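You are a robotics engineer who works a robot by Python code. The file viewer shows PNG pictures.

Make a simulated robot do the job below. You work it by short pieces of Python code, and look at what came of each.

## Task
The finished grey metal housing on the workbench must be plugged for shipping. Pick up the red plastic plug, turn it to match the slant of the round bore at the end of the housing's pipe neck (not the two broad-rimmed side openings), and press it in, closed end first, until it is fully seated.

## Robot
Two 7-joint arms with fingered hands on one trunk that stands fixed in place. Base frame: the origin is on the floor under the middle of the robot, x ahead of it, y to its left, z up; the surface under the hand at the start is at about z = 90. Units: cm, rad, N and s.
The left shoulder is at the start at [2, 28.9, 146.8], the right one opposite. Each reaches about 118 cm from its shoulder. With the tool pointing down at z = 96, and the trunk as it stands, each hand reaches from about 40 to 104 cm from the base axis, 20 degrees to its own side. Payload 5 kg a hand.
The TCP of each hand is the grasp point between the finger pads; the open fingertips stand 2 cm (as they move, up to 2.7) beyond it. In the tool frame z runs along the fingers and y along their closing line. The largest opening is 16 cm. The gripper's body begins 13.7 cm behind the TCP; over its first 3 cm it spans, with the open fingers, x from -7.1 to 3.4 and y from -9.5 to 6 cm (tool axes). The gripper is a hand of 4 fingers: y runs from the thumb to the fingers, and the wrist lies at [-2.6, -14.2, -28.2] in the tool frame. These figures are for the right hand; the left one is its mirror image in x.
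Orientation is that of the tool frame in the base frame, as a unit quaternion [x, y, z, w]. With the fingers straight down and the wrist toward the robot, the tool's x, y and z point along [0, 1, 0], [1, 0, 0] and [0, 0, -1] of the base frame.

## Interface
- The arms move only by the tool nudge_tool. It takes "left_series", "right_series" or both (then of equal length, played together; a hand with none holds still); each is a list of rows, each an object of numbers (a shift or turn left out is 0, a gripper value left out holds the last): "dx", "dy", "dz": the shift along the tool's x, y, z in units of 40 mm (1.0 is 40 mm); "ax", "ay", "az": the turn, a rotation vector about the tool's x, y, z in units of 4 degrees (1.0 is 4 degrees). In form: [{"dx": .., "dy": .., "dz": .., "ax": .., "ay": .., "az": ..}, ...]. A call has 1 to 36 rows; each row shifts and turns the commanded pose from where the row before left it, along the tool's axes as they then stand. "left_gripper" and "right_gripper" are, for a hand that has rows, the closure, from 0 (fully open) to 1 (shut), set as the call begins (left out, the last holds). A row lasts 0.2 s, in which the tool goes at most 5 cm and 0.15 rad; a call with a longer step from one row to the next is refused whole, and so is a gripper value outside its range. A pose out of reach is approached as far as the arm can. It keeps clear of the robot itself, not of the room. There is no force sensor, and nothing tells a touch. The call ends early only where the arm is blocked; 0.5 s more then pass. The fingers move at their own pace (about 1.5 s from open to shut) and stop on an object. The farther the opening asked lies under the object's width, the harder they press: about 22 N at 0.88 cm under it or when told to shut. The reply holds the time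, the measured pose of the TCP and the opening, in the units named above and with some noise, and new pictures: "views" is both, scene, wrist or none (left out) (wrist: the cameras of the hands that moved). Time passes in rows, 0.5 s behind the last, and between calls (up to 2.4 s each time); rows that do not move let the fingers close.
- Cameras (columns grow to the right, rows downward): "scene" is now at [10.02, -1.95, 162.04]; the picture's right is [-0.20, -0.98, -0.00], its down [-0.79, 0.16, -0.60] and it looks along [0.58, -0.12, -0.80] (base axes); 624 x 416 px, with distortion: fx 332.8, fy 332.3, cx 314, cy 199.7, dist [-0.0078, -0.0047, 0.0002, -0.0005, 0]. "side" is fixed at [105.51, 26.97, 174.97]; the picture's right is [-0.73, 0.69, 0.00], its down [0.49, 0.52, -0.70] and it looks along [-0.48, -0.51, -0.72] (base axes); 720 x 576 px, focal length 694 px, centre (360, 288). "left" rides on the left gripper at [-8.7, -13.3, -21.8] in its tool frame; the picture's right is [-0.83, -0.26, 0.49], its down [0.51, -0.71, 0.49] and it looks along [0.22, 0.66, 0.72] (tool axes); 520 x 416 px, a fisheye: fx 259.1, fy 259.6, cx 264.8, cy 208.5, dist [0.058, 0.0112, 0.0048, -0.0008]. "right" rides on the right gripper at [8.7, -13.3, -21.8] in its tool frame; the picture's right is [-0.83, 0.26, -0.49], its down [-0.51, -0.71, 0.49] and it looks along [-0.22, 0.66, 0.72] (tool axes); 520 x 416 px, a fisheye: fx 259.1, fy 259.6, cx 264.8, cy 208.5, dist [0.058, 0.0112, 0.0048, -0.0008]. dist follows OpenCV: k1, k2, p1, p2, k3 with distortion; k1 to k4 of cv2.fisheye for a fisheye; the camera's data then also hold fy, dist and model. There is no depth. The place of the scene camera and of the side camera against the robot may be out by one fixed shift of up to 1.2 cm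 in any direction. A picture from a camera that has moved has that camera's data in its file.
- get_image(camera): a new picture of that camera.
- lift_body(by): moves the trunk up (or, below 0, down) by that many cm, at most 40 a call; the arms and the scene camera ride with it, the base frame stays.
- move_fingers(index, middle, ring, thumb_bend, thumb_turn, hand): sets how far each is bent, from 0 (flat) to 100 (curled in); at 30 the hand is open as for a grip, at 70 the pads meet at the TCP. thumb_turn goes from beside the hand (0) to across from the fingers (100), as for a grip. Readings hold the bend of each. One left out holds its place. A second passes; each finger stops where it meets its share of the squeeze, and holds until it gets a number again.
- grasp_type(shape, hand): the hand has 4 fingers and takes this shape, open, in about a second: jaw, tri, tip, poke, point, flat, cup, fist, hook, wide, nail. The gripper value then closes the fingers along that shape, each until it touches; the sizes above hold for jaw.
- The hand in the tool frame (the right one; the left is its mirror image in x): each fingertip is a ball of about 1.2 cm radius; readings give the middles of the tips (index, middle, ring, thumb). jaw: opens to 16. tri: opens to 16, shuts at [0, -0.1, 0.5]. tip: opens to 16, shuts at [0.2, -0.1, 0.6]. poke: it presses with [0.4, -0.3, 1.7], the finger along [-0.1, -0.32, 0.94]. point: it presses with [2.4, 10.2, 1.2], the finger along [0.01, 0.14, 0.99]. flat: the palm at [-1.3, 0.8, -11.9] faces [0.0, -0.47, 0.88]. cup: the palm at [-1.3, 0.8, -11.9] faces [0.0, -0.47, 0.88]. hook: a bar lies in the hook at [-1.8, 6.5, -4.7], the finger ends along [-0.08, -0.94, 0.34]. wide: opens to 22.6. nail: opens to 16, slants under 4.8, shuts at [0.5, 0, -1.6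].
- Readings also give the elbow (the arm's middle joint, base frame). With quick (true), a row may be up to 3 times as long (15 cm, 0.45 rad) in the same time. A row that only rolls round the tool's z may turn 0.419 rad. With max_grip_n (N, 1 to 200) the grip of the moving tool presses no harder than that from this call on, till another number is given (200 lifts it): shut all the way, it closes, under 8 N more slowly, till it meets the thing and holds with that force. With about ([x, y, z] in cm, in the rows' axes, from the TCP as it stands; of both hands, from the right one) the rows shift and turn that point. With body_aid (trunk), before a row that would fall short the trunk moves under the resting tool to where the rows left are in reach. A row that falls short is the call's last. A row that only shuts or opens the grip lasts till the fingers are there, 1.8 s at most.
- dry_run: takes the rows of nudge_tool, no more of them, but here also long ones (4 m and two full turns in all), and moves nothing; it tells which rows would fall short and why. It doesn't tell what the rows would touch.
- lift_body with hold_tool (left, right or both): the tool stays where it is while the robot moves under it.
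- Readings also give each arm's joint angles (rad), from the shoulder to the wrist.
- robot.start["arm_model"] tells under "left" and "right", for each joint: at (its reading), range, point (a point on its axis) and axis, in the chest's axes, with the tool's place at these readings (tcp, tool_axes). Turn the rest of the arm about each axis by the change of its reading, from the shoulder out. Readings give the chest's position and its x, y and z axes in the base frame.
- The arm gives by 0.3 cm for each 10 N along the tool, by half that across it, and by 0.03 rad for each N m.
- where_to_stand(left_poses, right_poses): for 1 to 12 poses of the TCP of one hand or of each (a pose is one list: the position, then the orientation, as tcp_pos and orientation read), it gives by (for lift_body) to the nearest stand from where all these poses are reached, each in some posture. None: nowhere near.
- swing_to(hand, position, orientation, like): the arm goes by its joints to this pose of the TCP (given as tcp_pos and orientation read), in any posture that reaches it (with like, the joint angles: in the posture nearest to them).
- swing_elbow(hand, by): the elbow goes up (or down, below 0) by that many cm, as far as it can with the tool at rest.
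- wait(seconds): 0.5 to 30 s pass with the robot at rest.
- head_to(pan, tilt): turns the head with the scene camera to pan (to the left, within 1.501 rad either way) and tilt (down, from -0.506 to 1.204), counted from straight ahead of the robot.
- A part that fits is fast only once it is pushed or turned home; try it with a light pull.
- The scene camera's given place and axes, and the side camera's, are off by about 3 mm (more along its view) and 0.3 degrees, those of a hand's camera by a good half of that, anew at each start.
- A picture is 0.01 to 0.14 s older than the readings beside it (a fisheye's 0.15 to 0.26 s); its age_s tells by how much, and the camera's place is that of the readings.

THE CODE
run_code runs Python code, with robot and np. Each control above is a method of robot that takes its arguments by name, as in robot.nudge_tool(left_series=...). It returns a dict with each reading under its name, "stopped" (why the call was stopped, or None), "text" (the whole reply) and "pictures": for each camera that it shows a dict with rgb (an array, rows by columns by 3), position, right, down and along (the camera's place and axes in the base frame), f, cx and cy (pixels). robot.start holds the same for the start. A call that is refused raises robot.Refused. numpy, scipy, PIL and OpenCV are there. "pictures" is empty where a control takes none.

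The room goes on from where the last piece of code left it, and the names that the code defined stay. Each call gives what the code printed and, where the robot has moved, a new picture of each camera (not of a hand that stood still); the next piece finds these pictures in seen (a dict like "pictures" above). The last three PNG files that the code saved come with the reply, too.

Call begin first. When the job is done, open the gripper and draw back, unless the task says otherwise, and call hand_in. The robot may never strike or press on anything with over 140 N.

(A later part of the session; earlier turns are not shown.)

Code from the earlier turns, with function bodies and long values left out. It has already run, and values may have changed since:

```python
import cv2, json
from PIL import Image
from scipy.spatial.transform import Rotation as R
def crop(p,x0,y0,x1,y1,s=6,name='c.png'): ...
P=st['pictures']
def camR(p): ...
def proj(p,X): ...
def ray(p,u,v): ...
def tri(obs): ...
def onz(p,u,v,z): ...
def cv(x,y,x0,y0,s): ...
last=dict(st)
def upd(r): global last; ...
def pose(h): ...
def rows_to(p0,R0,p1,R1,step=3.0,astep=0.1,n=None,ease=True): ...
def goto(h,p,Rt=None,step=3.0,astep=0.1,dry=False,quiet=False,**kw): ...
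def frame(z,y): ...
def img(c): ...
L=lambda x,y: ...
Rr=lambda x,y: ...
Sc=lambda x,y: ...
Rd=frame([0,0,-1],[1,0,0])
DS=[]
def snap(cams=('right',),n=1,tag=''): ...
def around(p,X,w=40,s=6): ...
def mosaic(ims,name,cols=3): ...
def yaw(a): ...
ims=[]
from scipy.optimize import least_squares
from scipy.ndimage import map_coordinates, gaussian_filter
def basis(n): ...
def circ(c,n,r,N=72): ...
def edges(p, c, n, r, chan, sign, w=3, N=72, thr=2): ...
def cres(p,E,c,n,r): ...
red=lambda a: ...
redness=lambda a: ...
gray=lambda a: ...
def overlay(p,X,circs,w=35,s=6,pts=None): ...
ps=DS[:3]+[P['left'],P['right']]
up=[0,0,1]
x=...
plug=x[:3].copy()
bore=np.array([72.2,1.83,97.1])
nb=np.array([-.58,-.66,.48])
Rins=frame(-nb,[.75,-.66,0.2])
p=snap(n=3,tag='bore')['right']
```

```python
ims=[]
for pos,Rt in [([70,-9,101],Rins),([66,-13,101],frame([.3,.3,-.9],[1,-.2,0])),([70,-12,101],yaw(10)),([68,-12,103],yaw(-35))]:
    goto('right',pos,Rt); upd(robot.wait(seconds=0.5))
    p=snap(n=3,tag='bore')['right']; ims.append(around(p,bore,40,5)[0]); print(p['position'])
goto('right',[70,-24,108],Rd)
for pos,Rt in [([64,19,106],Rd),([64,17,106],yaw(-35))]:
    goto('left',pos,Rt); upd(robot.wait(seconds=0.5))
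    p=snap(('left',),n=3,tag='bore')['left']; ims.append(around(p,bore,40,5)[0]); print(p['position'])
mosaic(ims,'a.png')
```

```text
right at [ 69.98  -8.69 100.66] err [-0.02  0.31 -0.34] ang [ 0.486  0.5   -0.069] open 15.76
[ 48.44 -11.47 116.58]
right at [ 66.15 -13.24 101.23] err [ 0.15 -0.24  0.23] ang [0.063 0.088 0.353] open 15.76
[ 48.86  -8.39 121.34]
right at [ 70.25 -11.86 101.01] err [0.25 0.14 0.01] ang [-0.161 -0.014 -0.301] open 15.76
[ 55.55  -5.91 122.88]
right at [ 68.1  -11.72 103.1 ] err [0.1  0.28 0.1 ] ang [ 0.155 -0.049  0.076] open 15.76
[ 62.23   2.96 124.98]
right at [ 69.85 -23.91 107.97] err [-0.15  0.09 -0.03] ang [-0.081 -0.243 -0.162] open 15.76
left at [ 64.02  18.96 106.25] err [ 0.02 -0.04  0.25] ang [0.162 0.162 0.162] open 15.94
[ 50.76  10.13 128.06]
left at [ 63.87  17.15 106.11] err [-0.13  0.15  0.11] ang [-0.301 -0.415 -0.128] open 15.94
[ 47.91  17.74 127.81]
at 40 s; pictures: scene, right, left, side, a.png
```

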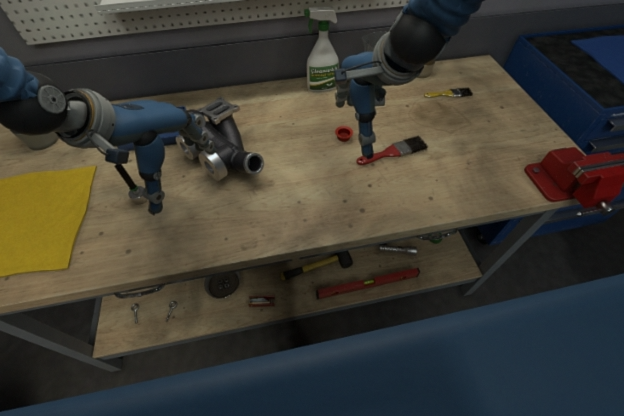

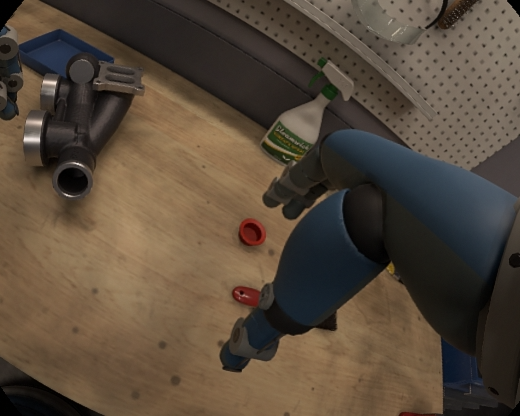

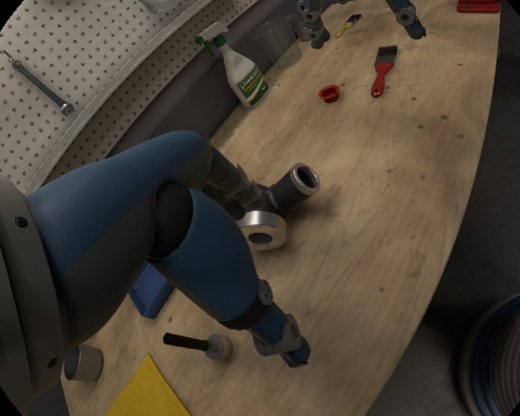

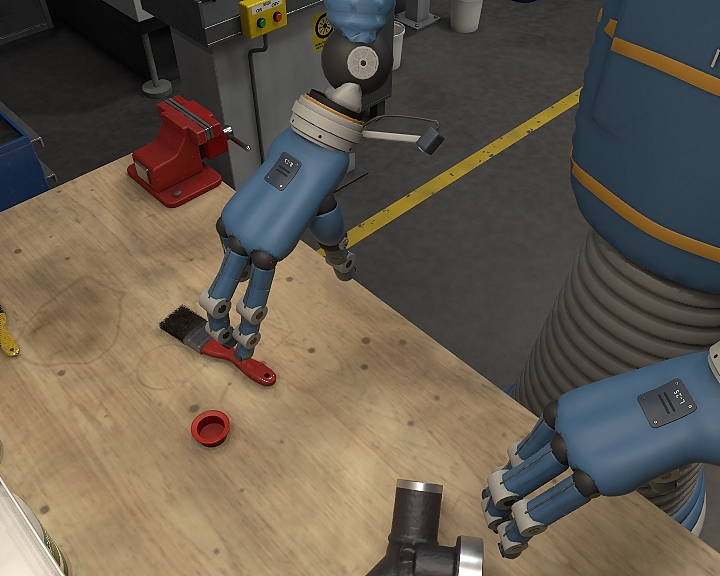

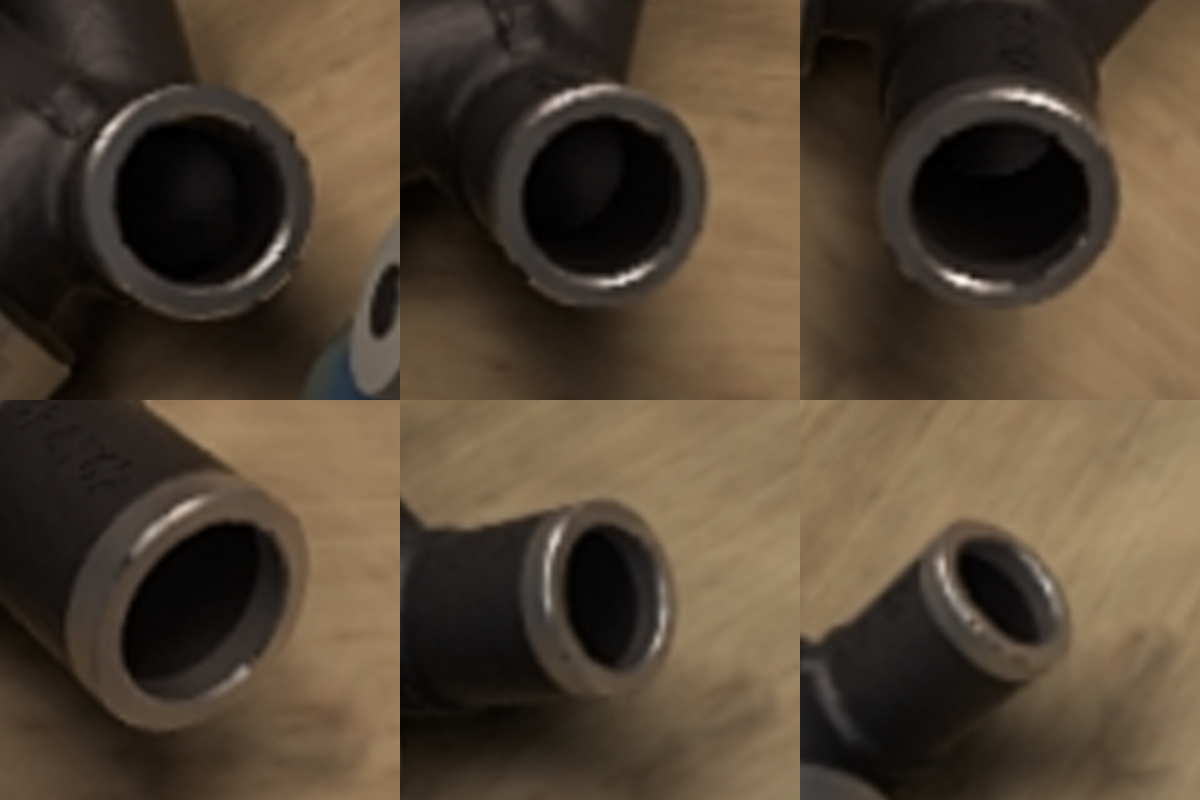

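```python
for k in('left','right','side','scene'):
    P[k]['cam']=k; P[k]['tag']='start'
snap(('side',),n=5,tag='side'); snap(('right',),n=3,tag='far')
V=DS+[P['left'],P['right'],P['side']]
CAL={k:np.zeros(6) for k in('left','right','side','scene')}
def cal(p,C=None):
    e=(CAL if C is None else C)[p['cam']]; q=dict(p); M=camR(p)
    q['position']=np.array(p['position'])+M.T@e[:3]
    M2=R.from_rotvec(np.radians(e[3:])).as_matrix()@M
    q['right'],q['down'],q['along']=M2
    return q
res=0.12; gx=np.arange(48,108,res); gy=np.arange(-62,34,res); GX,GY=np.meshgrid(gx,gy,indexing='ij')
def ortho(p,zt):
    X=np.stack([GX.ravel(),GY.ravel(),np.full(GX.size,zt)],1); uv=proj(p,X).astype(np.float32).reshape(*GX.shape,2)
    im=cv2.remap(p['rgb'],uv[...,0],uv[...,1],cv2.INTER_CUBIC,borderValue=0).astype(np.float32)
    g=np.log(im.mean(2)+5); hp=cv2.GaussianBlur(g,(0,0),1.2)-cv2.GaussianBlur(g,(0,0),7)
    wood=(im[...,0]>im[...,2]*1.2)&(im[...,0]<im[...,1]*1.5)&(im[...,0]>55)
    wood=cv2.morphologyEx(wood.astype(np.uint8),cv2.MORPH_CLOSE,np.ones((9,9)))
    wood=cv2.erode(wood,np.ones((15,15)))
    return im,hp,wood
zt=90.0
O=[ortho(cal(p),zt) for p in V]
mosaic([cv2.resize(np.clip(o[0]*(0.5+0.5*o[2][...,None]),0,255).astype(np.uint8),None,fx=.5,fy=.5) for o in O],'a.png',4)
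print([(i,p['cam'],p['tag']) for i,p in enumerate(V)])
```

```text
[(0, 'right', 'plug'), (1, 'right', 'plug'), (2, 'right', 'plug'), (3, 'right', 'bore'), (4, 'right', 'bore'), (5, 'right', 'bore'), (6, 'right', 'bore'), (7, 'right', 'bore'), (8, 'left', 'bore'), (9, 'left', 'bore'), (10, 'side', 'side'), (11, 'right', 'far'), (12, 'left', 'start'), (13, 'right', 'start'), (14, 'side', 'start')]
at 40 s; pictures: a.png
```

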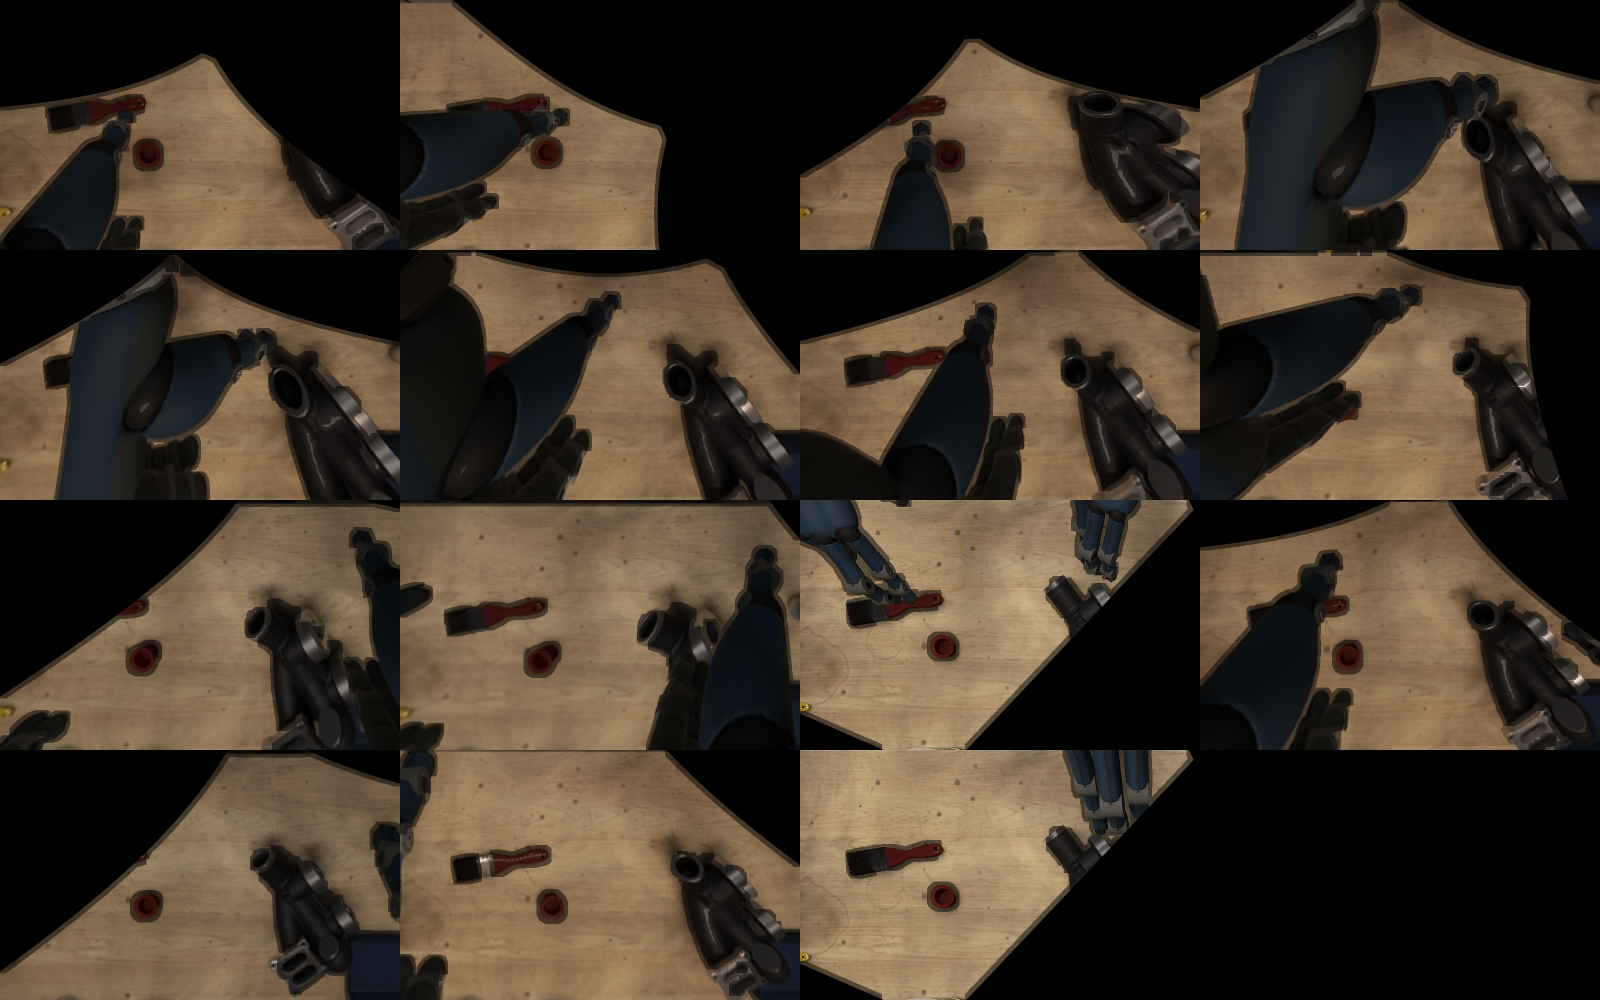

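```python
def matches(V,O,zt,ref=10,sr=14,hw=22):
    g=O[ref][1]; w=O[ref][2]
    # well-conditioned patches
    ev=cv2.cornerMinEigenVal(g,25,3); ev*=cv2.erode(w,np.ones((2*hw+1,)*2))
    pts=[]; e=ev.copy()
    for _ in range(110):
        i,j=np.unravel_index(np.argmax(e),e.shape)
        if e[i,j]<=0: break
        e[max(0,i-22):i+23,max(0,j-22):j+23]=0
        if hw+sr<i<g.shape[0]-hw-sr-1 and hw+sr<j<g.shape[1]-hw-sr-1: pts.append((i,j))
    obs=[]
    for k,(i,j) in enumerate(pts):
        T=g[i-hw:i+hw+1,j-hw:j+hw+1]
        for v,(p,o) in enumerate(zip(V,O)):
            if v==ref: di=dj=0
            else:
                m=cv2.matchTemplate(o[1][i-hw-sr:i+hw+sr+1,j-hw-sr:j+hw+sr+1],T,cv2.TM_CCOEFF_NORMED)
                a,b=np.unravel_index(np.argmax(m),m.shape)
                if m[a,b]<.65 or min(a,b)==0 or max(a,b)==2*sr: continue
                if o[2][i+a-sr-hw:i+a-sr+hw+1,j+b-sr-hw:j+b-sr+hw+1].mean()<.97: continue
                di=a-sr+(m[a-1,b]-m[a+1,b])/(2*(m[a-1,b]-2*m[a,b]+m[a+1,b])); dj=b-sr+(m[a,b-1]-m[a,b+1])/(2*(m[a,b-1]-2*m[a,b]+m[a,b+1]))
            obs.append((k,v,*proj(cal(p),[gx[0]+(i+di)*res,gy[0]+(j+dj)*res,zt])[0]))
    return np.array([[gx[i],gy[j]] for i,j in pts]),np.array(obs)
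def ba(V,pts,obs,zt):
    cams=['left','right','side']; nv=len(V); K=obs[:,0].astype(int); vi=obs[:,1].astype(int)
    def unpack(x): return {c:x[6*i:6*i+6] for i,c in enumerate(cams)},x[18],x[19:19+3*nv].reshape(-1,3),x[19+3*nv:].reshape(-1,2)
    def f(x):
        C,z,dv,Q=unpack(x); out=[]
        for v,p in enumerate(V):
            m=vi==v
            if not m.any(): continue
            q=cal(p,C); q['position']=q['position']+dv[v]
            out.append(((proj(q,np.c_[Q[K[m]],np.full(m.sum(),z)])-obs[m,2:])/.3).ravel())
        out+= [C['left']/[.15,.15,.2,.17,.17,.17],C['right']/[.15,.15,.2,.17,.17,.17],C['side']/[.8,.8,.8,.3,.3,.3],(dv/np.array([[.003 if p['cam']=='side' else .04] for p in V])).ravel()]
        return np.concatenate(out)
    x0=np.r_[np.concatenate([CAL[c] for c in cams]),zt,np.zeros(3*nv),pts.ravel()]
    s=least_squares(f,x0,loss='soft_l1',f_scale=1.5,max_nfev=25)
    C,z,dv,Q=unpack(s.x); print('n',len(obs),'med res px',np.median(abs(s.fun[:2*len(obs)]))*.3,'z',z); print(C); print(dv.T)
    return C,z,dv
for it in range(2):
    pts,obs=matches(V,O,zt); print(len(pts),np.bincount(obs[:,1].astype(int)))
    C,zt,dv=ba(V,pts,obs,zt); CAL.update(C)
    O=[ortho(cal(p),zt) for p in V]
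```

```text
75 [12  6 20 11 13 14 23 14 23 64 75 28 20 67 72]
n 462 med res px 0.04543663578914448 z 90.00079983547494
{'left': array([-0.11 , -0.105,  0.053,  0.07 , -0.24 , -0.002]), 'right': array([ 0.016,  0.002,  0.423,  0.036, -0.067, -0.228]), 'side': array([-0.519,  1.135,  0.071, -0.139, -0.09 , -0.088])}
[[ 0.068  0.002 -0.071 -0.014 -0.008 -0.047 -0.056  0.016  0.01   0.014
   0.     0.044 -0.009  0.035  0.   ]
 [-0.004 -0.04  -0.     0.172 -0.003 -0.02   0.017 -0.054  0.058  0.013
  -0.     0.03  -0.123 -0.006  0.   ]
 [-0.018  0.019  0.012 -0.051  0.017  0.009 -0.022  0.036  0.014 -0.007
  -0.    -0.026 -0.002  0.013  0.   ]]
85 [16 12 25 13 15 15 26 21 32 75 85 33 32 74 81]
n 555 med res px 0.049972939886529844 z 90.01102283382603
{'left': array([-0.122, -0.129,  0.037,  0.086, -0.223, -0.031]), 'right': array([ 0.01 , -0.007,  0.423,  0.046, -0.07 , -0.252]), 'side': array([-0.586,  1.047,  0.062, -0.089, -0.131, -0.092])}
[[ 0.081  0.004 -0.077 -0.016 -0.008 -0.048 -0.055  0.013  0.009  0.01
   0.     0.044 -0.002  0.034 -0.   ]
 [-0.016 -0.036  0.002  0.177  0.007 -0.021  0.018 -0.059  0.065  0.011
  -0.     0.028 -0.152  0.001  0.   ]
 [-0.02   0.012  0.011 -0.042  0.015  0.008 -0.019  0.032  0.027 -0.012
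  -0.    -0.015 -0.006  0.007  0.   ]]
at 40 s; pictures: none, as the robot has not moved
```

```python
VC=[]
for p,d in zip(V,dv):
    q=cal(p); q['position']=q['position']+d; VC.append(q)
ps=[VC[i] for i in(0,1,2,11,12,13,10)]
x=np.array([*plug,1.93,2.75])
for it in range(4):
    Ei=[edges(p,x[:3],up,x[3],red,1,w=2 if it<2 else 1.2) for p in ps]; Eo=[edges(p,x[:3],up,x[4],redness,-1,w=2 if it<2 else 1.2) for p in ps]
    f=lambda x:np.concatenate([cres(p,e,x[:3],up,x[3]) for p,e in zip(ps,Ei)]+[cres(p,e,x[:3],up,x[4]) for p,e in zip(ps,Eo)])
    s=least_squares(f,x,loss='soft_l1',f_scale=.2); x=s.x
print(x,np.std(s.fun)); plug=x[:3].copy(); xp=x.copy()
mosaic([overlay(p,plug,[circ(plug,up,x[3],36),circ(plug,up,x[4],36),circ([*plug[:2],90],up,2.05,36)],w=25,s=8) for p in ps+[VC[9]]],'a.png',4)
def nvec(az,el): az,el=np.radians([az,el]); return np.array([np.cos(el)*np.cos(az),np.cos(el)*np.sin(az),np.sin(el)])
pb=[VC[i] for i in(4,5,6,7,8,9,11,2,0)]
y=np.array([*bore,-131,28.5,2.05,2.8])
for it in range(6):
    n=nvec(*y[3:5]); w=3 if it<2 else 1.3
    Ei=[edges(p,y[:3],n,y[5],lambda a:np.log(gray(a)+10)*30,1,w=w) for p in pb]
    Eo=[edges(p,y[:3],n,y[6],lambda a:a[...,0]-a[...,2],1,w=w,thr=8) for p in pb]
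    # outer edge only where the face itself forms the outline
    for k,p in enumerate(pb):
        c0=proj(p,y[:3])[0]; dirn=proj(p,y[:3]+n)[0]-c0; dirn/=np.linalg.norm(dirn)
        Eo[k]=Eo[k][(Eo[k]-c0)@dirn>0]
        if k in(3,4,5): Ei[k]=Ei[k][(Ei[k]-c0)@dirn<0]
    f=lambda y:np.concatenate([cres(p,e,y[:3],nvec(*y[3:5]),y[5]) for p,e in zip(pb,Ei)]+[cres(p,e,y[:3],nvec(*y[3:5]),y[6]) for p,e in zip(pb,Eo)])
    s=least_squares(f,y,loss='soft_l1',f_scale=.2); y=s.x; print(y,np.std(s.fun))
bore=y[:3].copy(); nb=nvec(*y[3:5]); print(nb)
mosaic([overlay(p,bore,[circ(bore,nb,y[5],36),circ(bore,nb,y[6],36),circ(bore-5*nb,nb,y[6],36)],w=40,s=5) for p in pb+[VC[10],VC[12],VC[13]]],'b.png',4)
```

```text
[ 84.497 -26.04   91.99    1.908   2.726] 0.3140847726605808
[  72.095    1.572   97.422 -140.093   26.681    2.058    2.783] 0.7162130370676107
[  72.09     1.561   97.423 -140.727   26.643    2.061    2.785] 0.626152325730144
[  72.079    1.548   97.432 -141.3     26.971    2.063    2.778] 0.4046455026651098
[  72.077    1.547   97.434 -141.452   27.138    2.062    2.778] 0.3852109966631921
[  72.077    1.547   97.434 -141.451   27.186    2.062    2.776] 0.384668722012369
[  72.077    1.546   97.434 -141.451   27.185    2.062    2.776] 0.3841943460002735
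[-0.696 -0.554  0.457]
at 40 s; pictures: a.png, b.png
```

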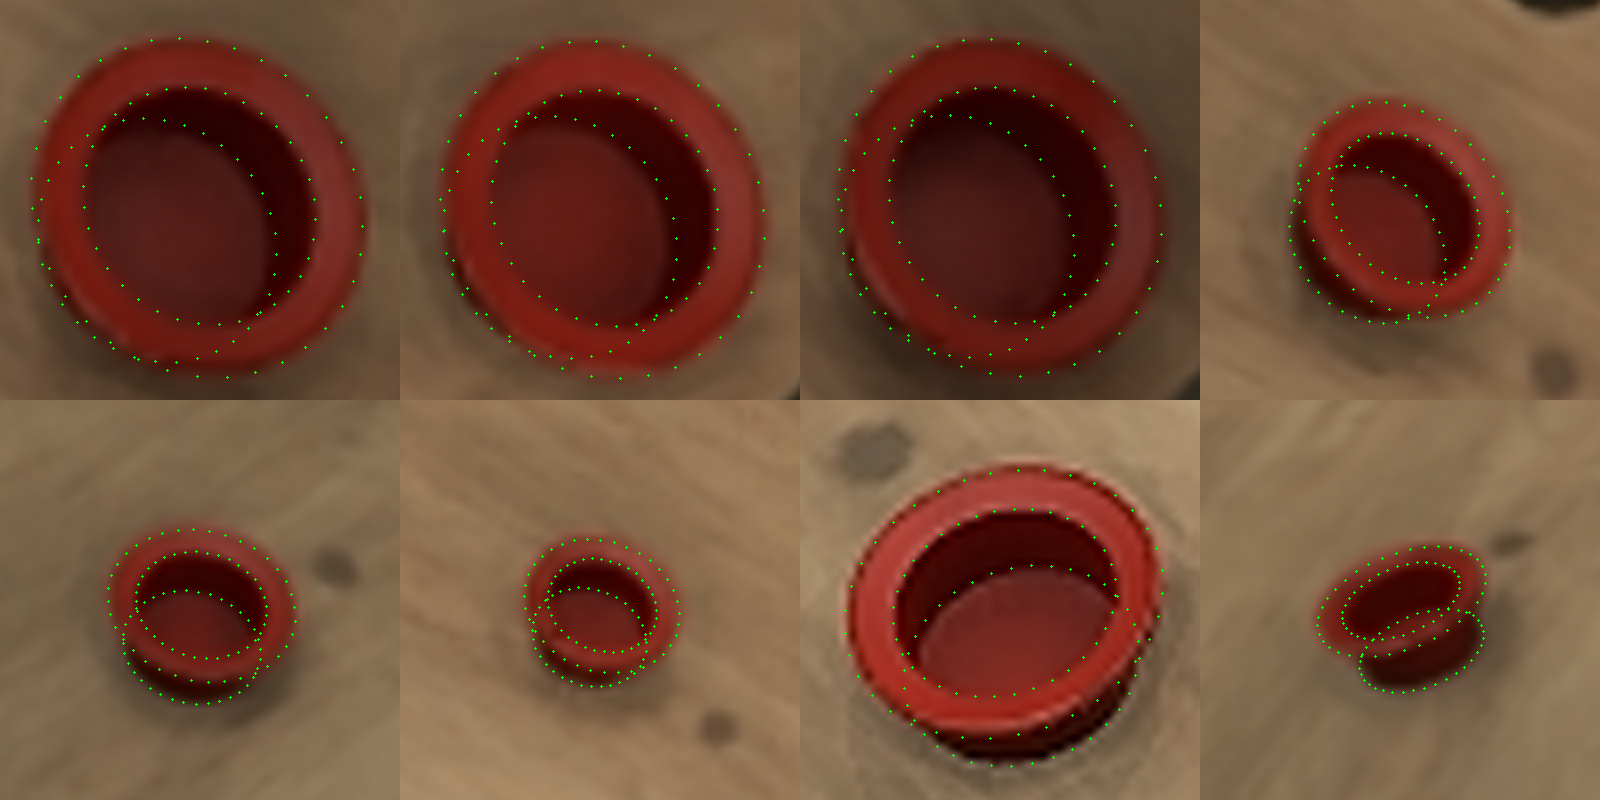

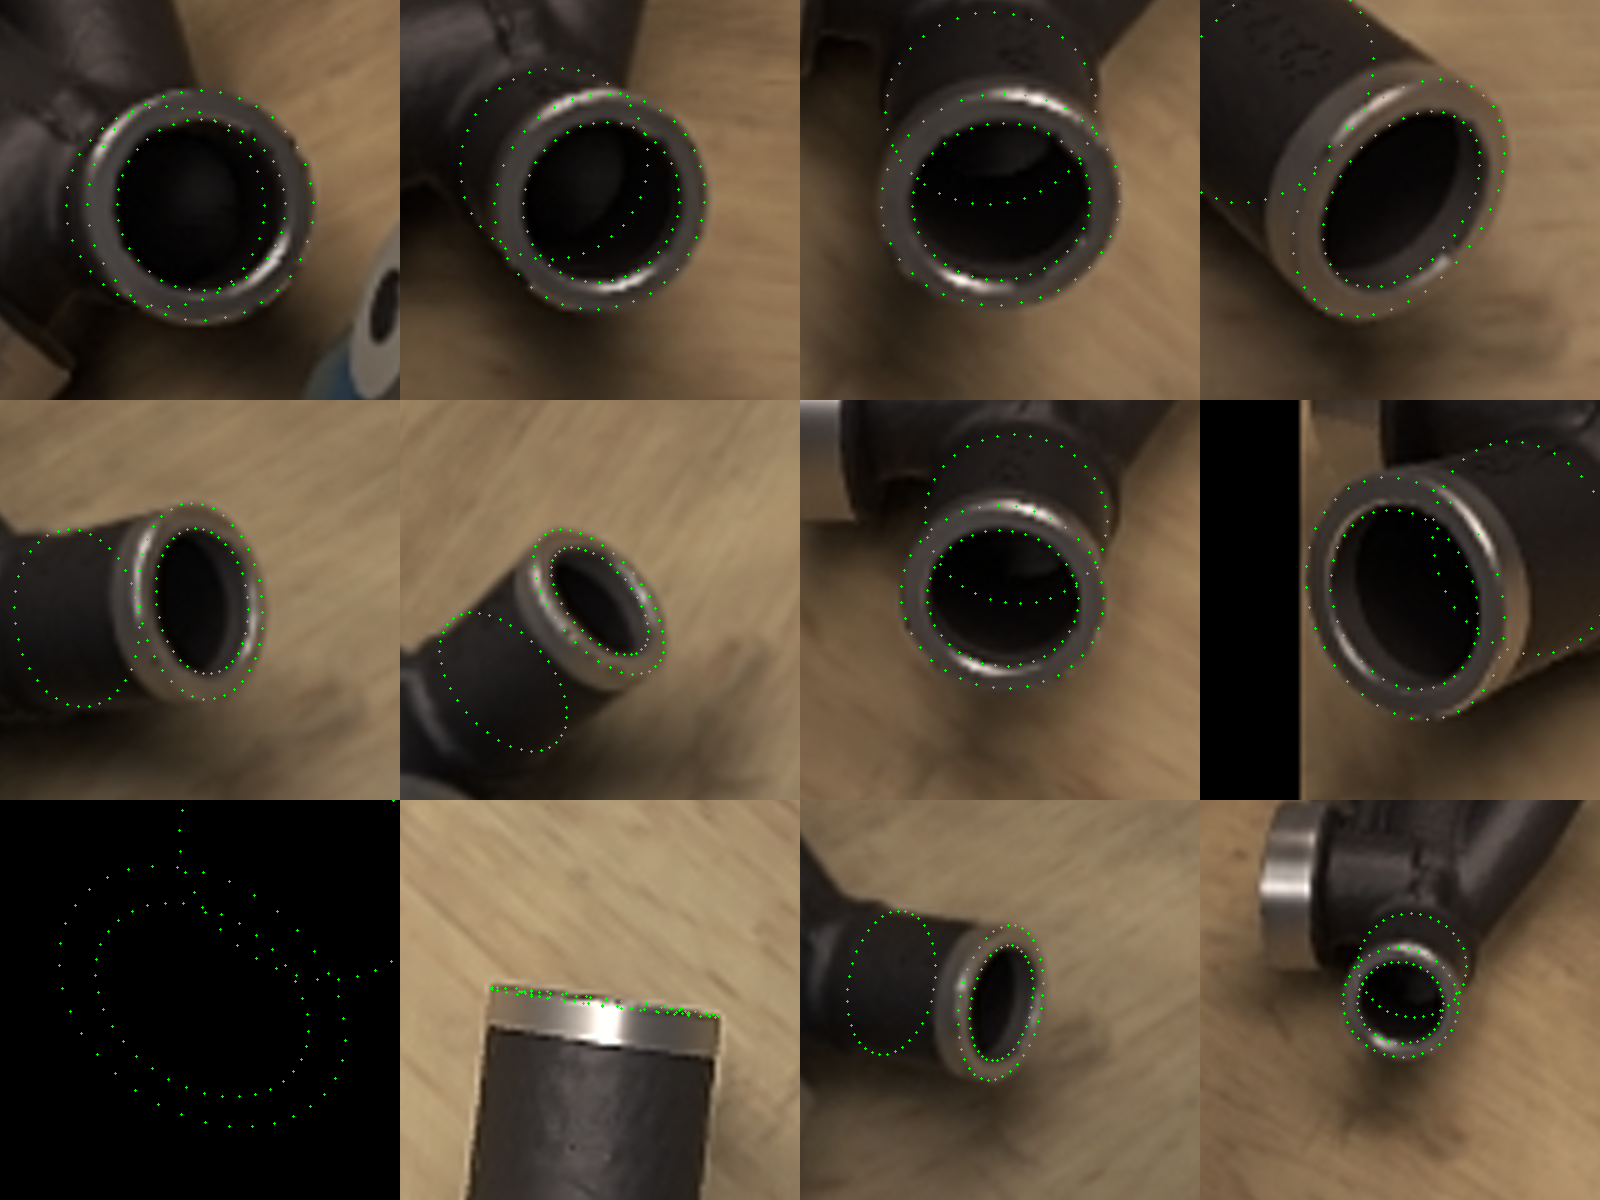

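```python
def sil(p,c,n,r,ts):
    o=np.array(p['position']); d=o-c; d=d-n*(d@n); D=np.linalg.norm(d); e=d/D; g=np.cross(n,e); ca=r/D; sa=np.sqrt(1-ca*ca)
    return [np.array([c+r*(ca*e+sg*sa*g)-t*n for t in ts]) for sg in(1,-1)]
def line_edges(p,Xs,inside,chan,sign,w=2,thr=5):
    uv=proj(p,Xs); tg=np.gradient(uv,axis=0); nr=np.stack([tg[:,1],-tg[:,0]],1); nr/=np.linalg.norm(nr,axis=1)[:,None]
    nr*=np.sign(((uv-proj(p,inside)[0])*nr).sum(1))[:,None]
    I=gaussian_filter(chan(p['rgb'].astype(float)),0.5); s=np.arange(-w,w+.01,.05); out=[]
    for q,m in zip(uv,nr):
        pr=map_coordinates(I,[q[1]+s*m[1],q[0]+s*m[0]],order=3,mode='nearest'); g=np.gradient(pr,s)*sign if sign else abs(np.gradient(pr,s))
        k=np.argmax(g)
        if 0<k<len(s)-1 and g[k]>thr: out.append(q+s[k]*m)
    return np.array(out).reshape(-1,2)
def lres(p,E,Xs):
    uv=proj(p,Xs); d=E[:,None,:]-uv[None]; k=np.argmin((d**2).sum(2),1); tg=np.gradient(uv,axis=0); nr=np.stack([tg[:,1],-tg[:,0]],1); nr/=np.linalg.norm(nr,axis=1)[:,None]
    return ((E-uv[k])*nr[k]).sum(1)
sd=VC[10]; ts=np.linspace(1.3,5.5,25)
Es=[line_edges(sd,X,bore-3*nb,gray,1) for X in sil(sd,bore,nb,2.82,ts)]
for E in Es:
    print(np.degrees(np.arctan(np.polyfit(E[:,1],E[:,0],1)[0])),E[[0,-1]])
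for X in sil(sd,bore,nb,2.82,ts):
    E=proj(sd,X); print('model',np.degrees(np.arctan(np.polyfit(E[:,1],E[:,0],1)[0])),E[[0,-1]])
for i in (7,8,9,12):
    p=VC[i]
    for X in sil(p,bore,nb,2.82,np.linspace(1.3,4.5,20)):
        E=line_edges(p,X,bore-3*nb,red,1); r_=lres(p,E,X); print(i,len(E),r_[:4].mean().round(2),r_[-4:].mean().round(2))
Image.fromarray(overlay(sd,bore-2*nb,[circ(bore,nb,2.78,36),circ(bore-nb,nb,2.78,36)]+sil(sd,bore,nb,2.82,ts),w=45,s=12)).save('a.png')
```

```text
-6.1970810369289575 [[441.49  495.956]
 [437.451 532.526]]
-6.7718566698537215 [[395.49  490.152]
 [391.388 526.404]]
model -4.823897437590556 [[441.69  495.973]
 [438.597 532.623]]
model -5.906037497909487 [[395.141 490.116]
 [391.388 526.404]]
7 4 -1.77 -1.77
7 20 0.35 0.44
8 10 -1.27 -1.83
8 20 0.61 1.0
9 20 0.22 -0.79
9 20 0.66 1.13
12 13 -1.51 -1.28
12 20 0.55 0.49
at 40 s; pictures: a.png
```

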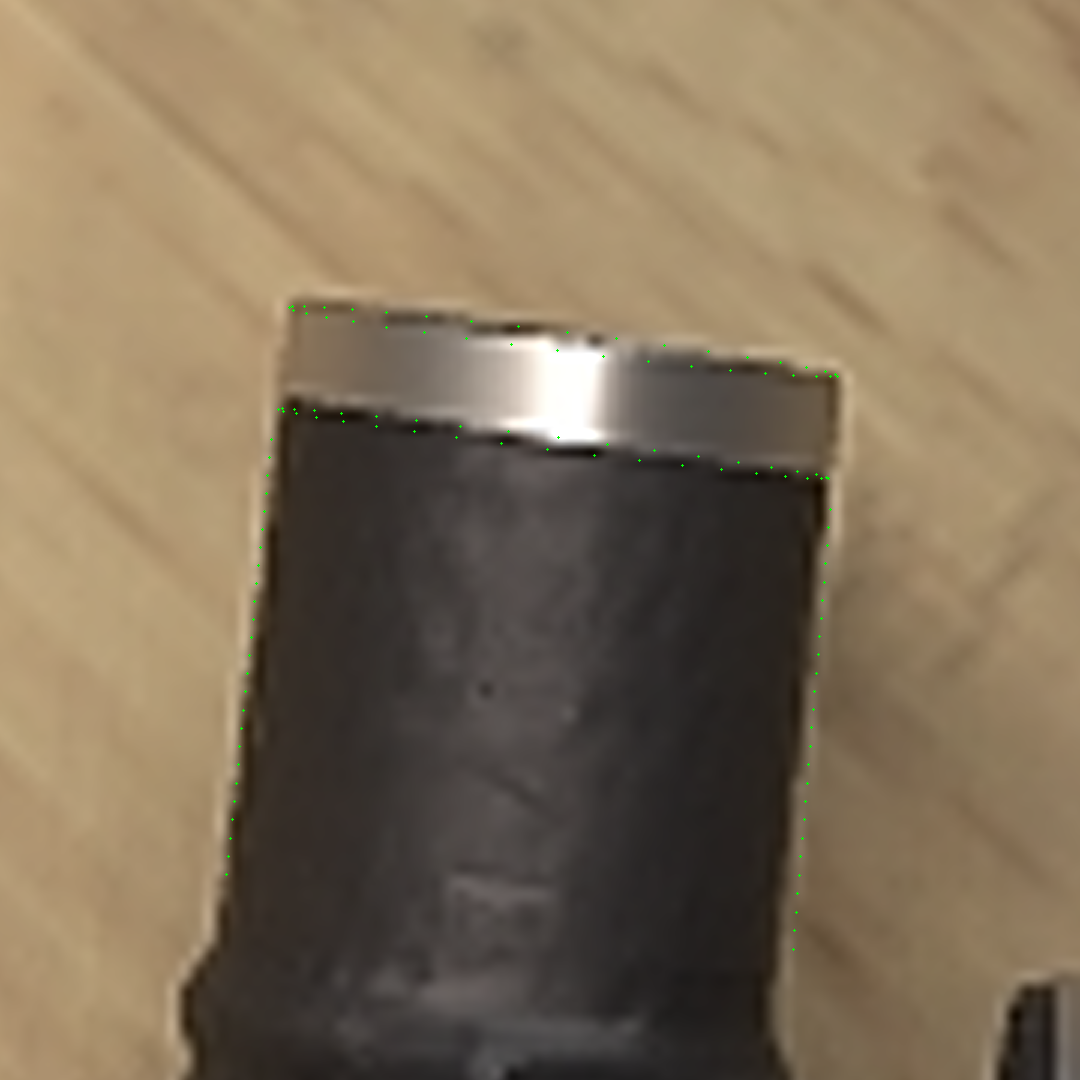

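```python
pb=[VC[i] for i in(4,5,6,7,8,9,11,2)]
y=np.r_[y[:7],2.8]; tsd=np.linspace(0,7,100)
for it in range(3):
    n=nvec(*y[3:5]); w=1.3
    Ei=[edges(p,y[:3],n,y[5],lambda a:np.log(gray(a)+10)*30,1,w=w) for p in pb]
    Eo=[edges(p,y[:3],n,y[6],lambda a:a[...,0]-a[...,2],1,w=w,thr=8) for p in pb]
    for k,p in enumerate(pb):
        c0=proj(p,y[:3])[0]; dirn=proj(p,y[:3]+n)[0]-c0; dirn/=np.linalg.norm(dirn)
        Eo[k]=Eo[k][(Eo[k]-c0)@dirn>0]
        if k in(3,4,5,7): Ei[k]=Ei[k][(Ei[k]-c0)@dirn<0]
    def f(y):
        n=nvec(*y[3:5])
        return np.concatenate([cres(p,e,y[:3],n,y[5]) for p,e in zip(pb,Ei)]+[cres(p,e,y[:3],n,y[6]) for p,e in zip(pb,Eo)]+[3*lres(sd,E,X) for E,X in zip(Es,sil(sd,y[:3],n,y[7],tsd))])
    s=least_squares(f,y,loss='soft_l1',f_scale=.2); y=s.x; print(y,np.std(s.fun))
bore=y[:3].copy(); nb=nvec(*y[3:5]); print(nb); yb=y.copy()
for g in (0.4,0.55,0.65,0.75):
    r=upd(robot.nudge_tool(right_series=[{}]*3,right_gripper=g)); print(g,r['right_opening'],r['right_bend'],r['right_fingertips'])
r=upd(robot.nudge_tool(right_series=[{}]*3,right_gripper=0.65))
p=snap(('side','right'),n=3)
Image.fromarray(around(cal(p['side']),pose('right')[0],70,7)[0]).save('a.png')
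```

```text
[  72.062    1.539   97.444 -142.308   27.419    2.061    2.767    2.764] 0.41526721418688267
[  72.058    1.535   97.449 -142.324   27.432    2.063    2.767    2.764] 0.3950775132612773
[  72.057    1.535   97.45  -142.331   27.519    2.062    2.766    2.764] 0.3922042013098
[-0.702 -0.542  0.462]
0.4 9.65 [46.0, 46.0, 95.0, 46.0, 100.0] [[1.59, 6.05, 0.62], [-1.52, 5.99, 0.6], [-4.52, -1.07, -8.69], [-0.01, -6.23, 0.55]]
0.55 7.02 [52.0, 52.0, 95.0, 53.0, 100.0] [[1.48, 4.89, 0.63], [-1.65, 4.83, 0.59], [-4.52, -1.07, -8.69], [-0.04, -5.02, 0.54]]
0.65 5.69 [56.0, 56.0, 95.0, 56.0, 100.0] [[1.5, 4.03, 0.66], [-1.49, 4.01, 0.63], [-4.52, -1.07, -8.69], [0.02, -4.14, 0.42]]
0.75 3.96 [60.0, 60.0, 95.0, 60.0, 100.0] [[1.52, 3.19, 0.71], [-1.61, 3.26, 0.61], [-4.52, -1.07, -8.69], [-0.08, -3.33, 0.41]]
at 47 s; pictures: scene, right, side, a.png
```

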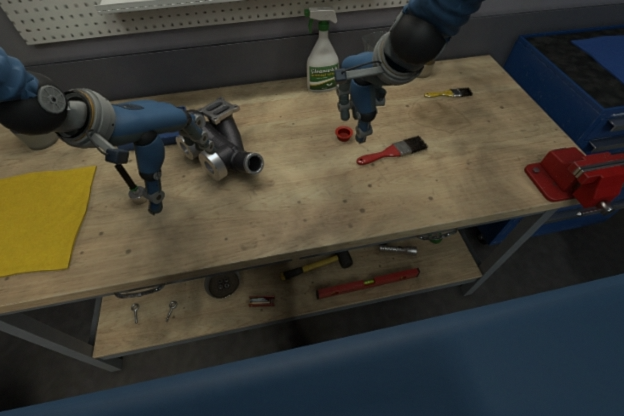

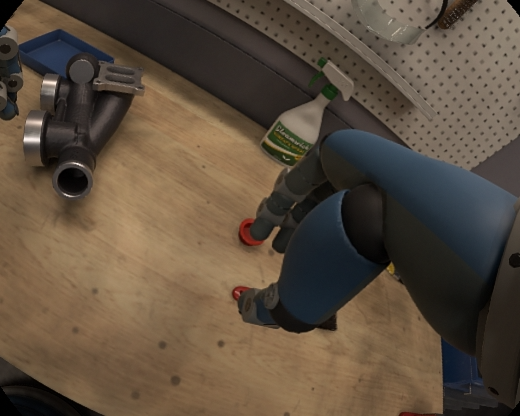

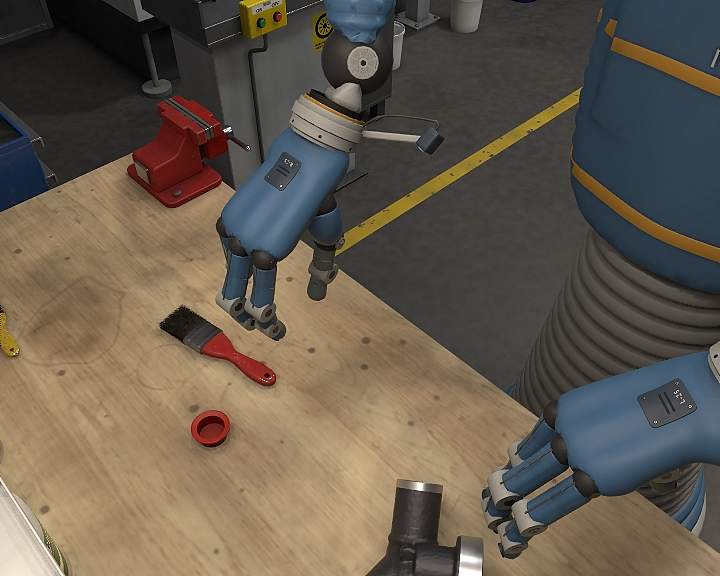

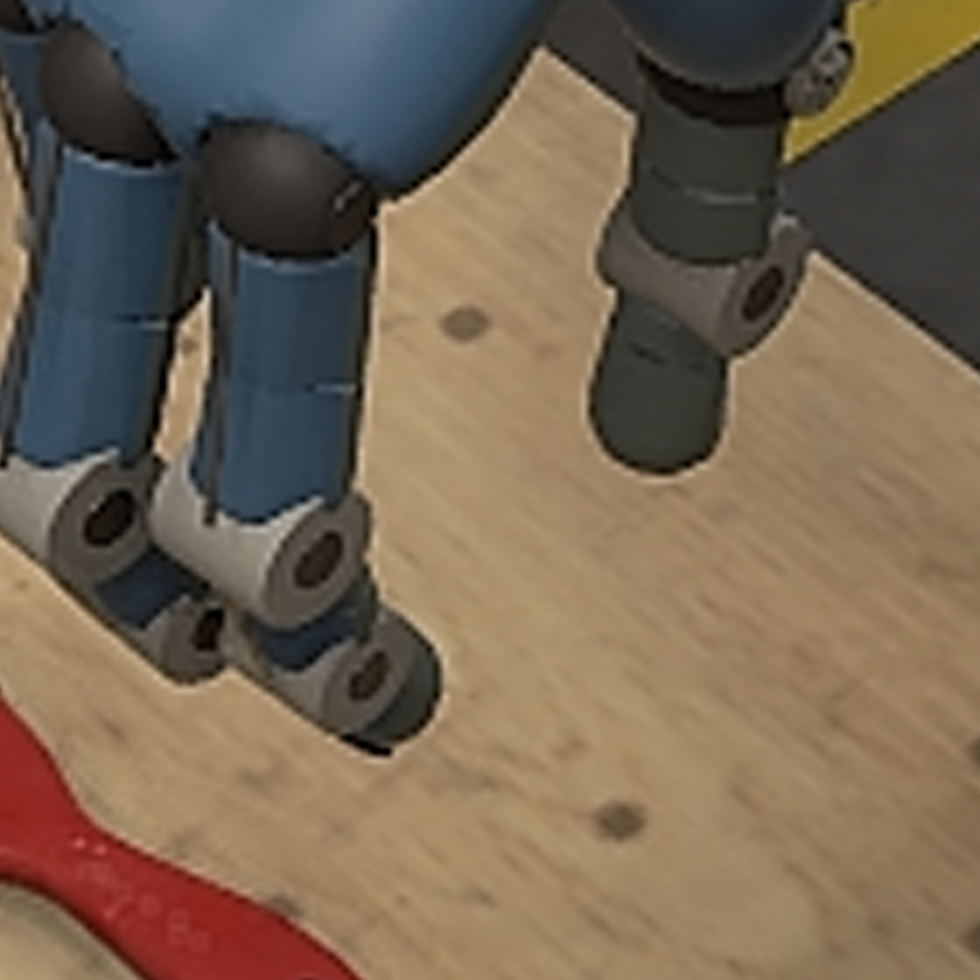

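```python
def settle(n=3):
    acc={h:[] for h in('left','right')}
    for _ in range(n):
        r=upd(robot.wait(seconds=0.5))
        for h in acc: acc[h].append(pose(h))
    for h in acc:
        last[h+'_tcp_pos']=np.mean([a[0] for a in acc[h]],0); last[h+'_orientation']=R.concatenate([a[1] for a in acc[h]]).mean().as_quat()
def fine(h,p,Rt,it=2,**kw):
    for _ in range(it):
        goto(h,p,Rt,quiet=True,**kw); settle()
    p2,R2=pose(h); print(h,'at',p2,'err',p2-np.array(p),'ang',np.degrees((Rt.inv()*R2).as_rotvec()),'open',last[h+'_opening'])
upd(robot.nudge_tool(right_series=[{}]*3,right_gripper=0.45))
G=np.array([plug[0]-0.12,plug[1],92.47])
fine('right',G+[0,0,5],Rd)
fine('right',G,Rd,step=1.0)
p=snap(('side','right','left'),n=3)
tp,tR=pose('right'); tips=tp+tR.apply(last['right_fingertips']); print(tips)
mosaic([overlay(cal(p[c]),plug,[tips[[0,1,3]]],w=60,s=5) for c in p],'a.png')
```

```text
right at [ 84.137 -26.04   97.683] err [-0.24  -0.     0.213] ang [-0.162  0.162  0.162] open 8.47
right at [ 84.437 -26.29   92.477] err [ 0.06  -0.25   0.007] ang [ 0.     0.162 -0.162] open 8.47
[[ 90.042 -24.792  91.731]
 [ 90.061 -27.902  91.802]
 [ 83.379 -30.838 101.154]
 [ 78.627 -26.255  92.007]]
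at 61 s; pictures: scene, right, side, a.png
```

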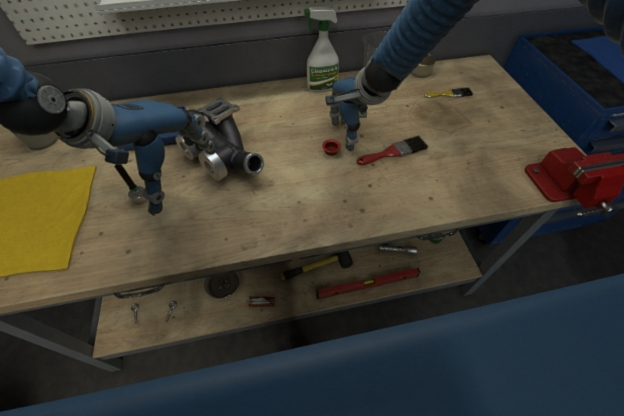

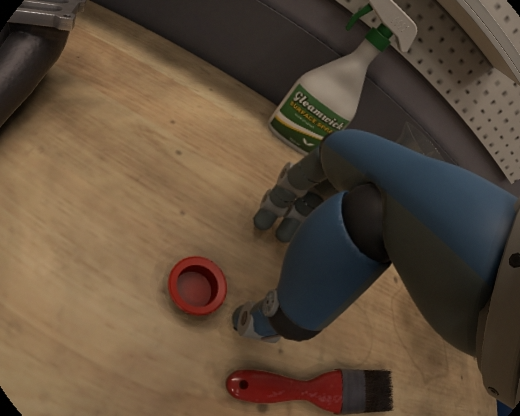

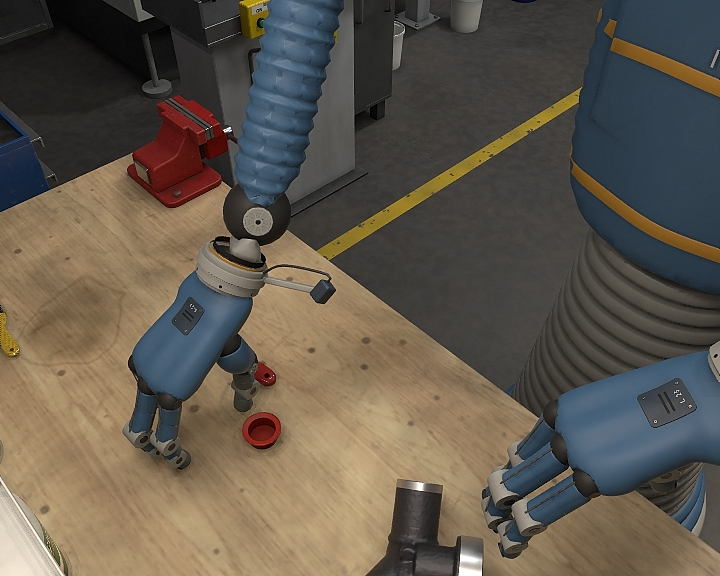

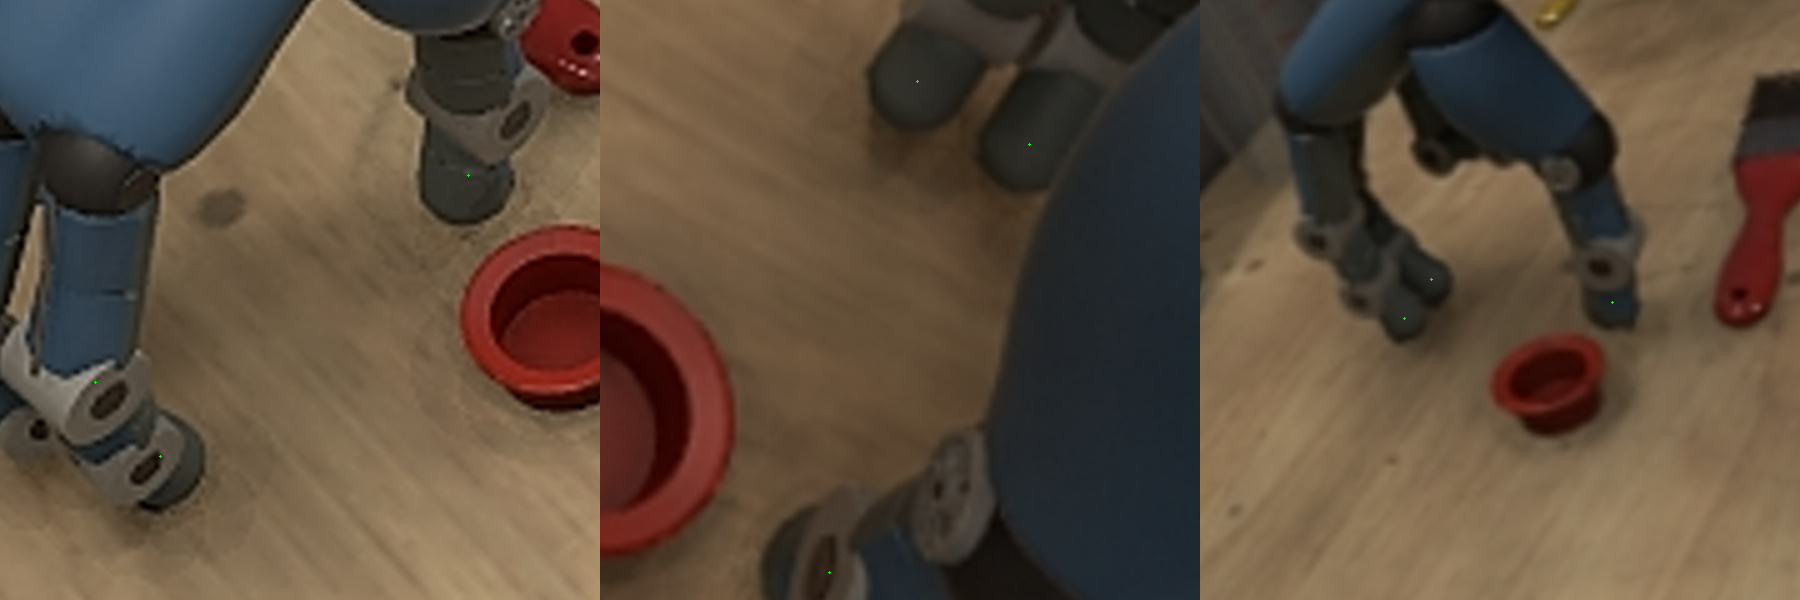

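```python
print(last['text'])
def fit_plug(ps,c0,n0=(0,0,1),free=False,w0=3,its=5,ri=1.908,ro=2.726):
    a,b,n0=basis(n0); x=np.r_[c0,0,0.]
    N=lambda x:(n0+x[3]*a+x[4]*b)/np.linalg.norm(n0+x[3]*a+x[4]*b)
    for it in range(its):
        w=w0 if it<2 else 1.2
        Ei=[edges(p,x[:3],N(x),ri,red,1,w=w) for p in ps]; Eo=[edges(p,x[:3],N(x),ro,redness,-1,w=w,thr=6) for p in ps]
        f=lambda x:np.concatenate([cres(p,e,x[:3],N(x),ri) for p,e in zip(ps,Ei)]+[cres(p,e,x[:3],N(x),ro) for p,e in zip(ps,Eo)]+[x[3:]*(0.01 if free else 1e4)])
        s=least_squares(f,x,loss='soft_l1',f_scale=.2); x=s.x
    return x[:3],N(x),np.std(s.fun)
pc={c:cal(p[c]) for c in p}
c0=onz(pc['side'],262,429,92); print(c0)
c1,_,e=fit_plug(list(pc.values()),c0); print(c1,e)
tp,tR=pose('right')
goto('right',tp+[0,0,6],Rd,step=1.0); settle()
p=snap(('side','right','left'),n=3); pc={c:cal(p[c]) for c in p}
c2,_,e=fit_plug(list(pc.values()),c1); print(c2,e)
mosaic([overlay(pc[c],c2,[circ(c2,up,1.908,36),circ(c2,up,2.726,36)],w=35,s=7) for c in p]+[overlay(pc[c],bore,[circ(bore,nb,2.06,36),circ(bore,nb,2.77,36)],w=35,s=7) for c in p],'a.png')
```

```text
t: 61.1
left_tcp_pos: [63.73, 16.88, 106.0]
left_orientation: [0.887, 0.463, -0.002, 0.004]
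left_opening: 15.94
left_shape: jaw
left_bend: [30.0, 30.0, 30.0, 30.0, 97.0]
left_fingertips: [[-1.07, 9.07, 0.53], [1.97, 9.18, 0.59], [4.85, 9.37, 0.04], [0.03, -9.3, 0.37]]
left_joint angles: [2.25, 0.258, 0.225, 2.014, -0.374, 0.265, -0.367]
left_elbow: [37.86, 39.78, 171.48]
right_tcp_pos: [84.44, -26.29, 92.48]
right_orientation: [0.706, 0.708, 0.001, -0.001]
right_opening: 8.47
right_shape: tri
right_bend: [48.0, 48.0, 95.0, 49.0, 100.0]
right_fingertips: [[1.48, 5.61, 0.75], [-1.63, 5.62, 0.67], [-4.52, -1.07, -8.69], [0.05, -5.81, 0.47]]
right_joint angles: [1.84, 0.108, 0.145, 1.339, 0.546, 0.178, -0.693]
right_elbow: [45.84, -33.15, 155.27]
trunk travel left (down, up): [-47.0, 22.0]
chest position: [1.25, 0.12, 146.7]
chest axes: [[1.0, 0.0, -0.0089], [0.0, 1.0, 0.0], [0.0089, 0.0, 1.0]]
head pan, tilt: [-0.204, 0.925]
[ 79.511 -20.773  92.   ]
[ 79.542 -20.991  91.932] 0.41609382886611984
right at [ 84.17 -26.2   98.53] err [-0.267  0.09   0.053] ang [-0.081 -0.243  0.324] open 8.47
[ 79.529 -20.932  91.936] 0.33235709632389016
at 64 s; pictures: scene, right, side, a.png
```

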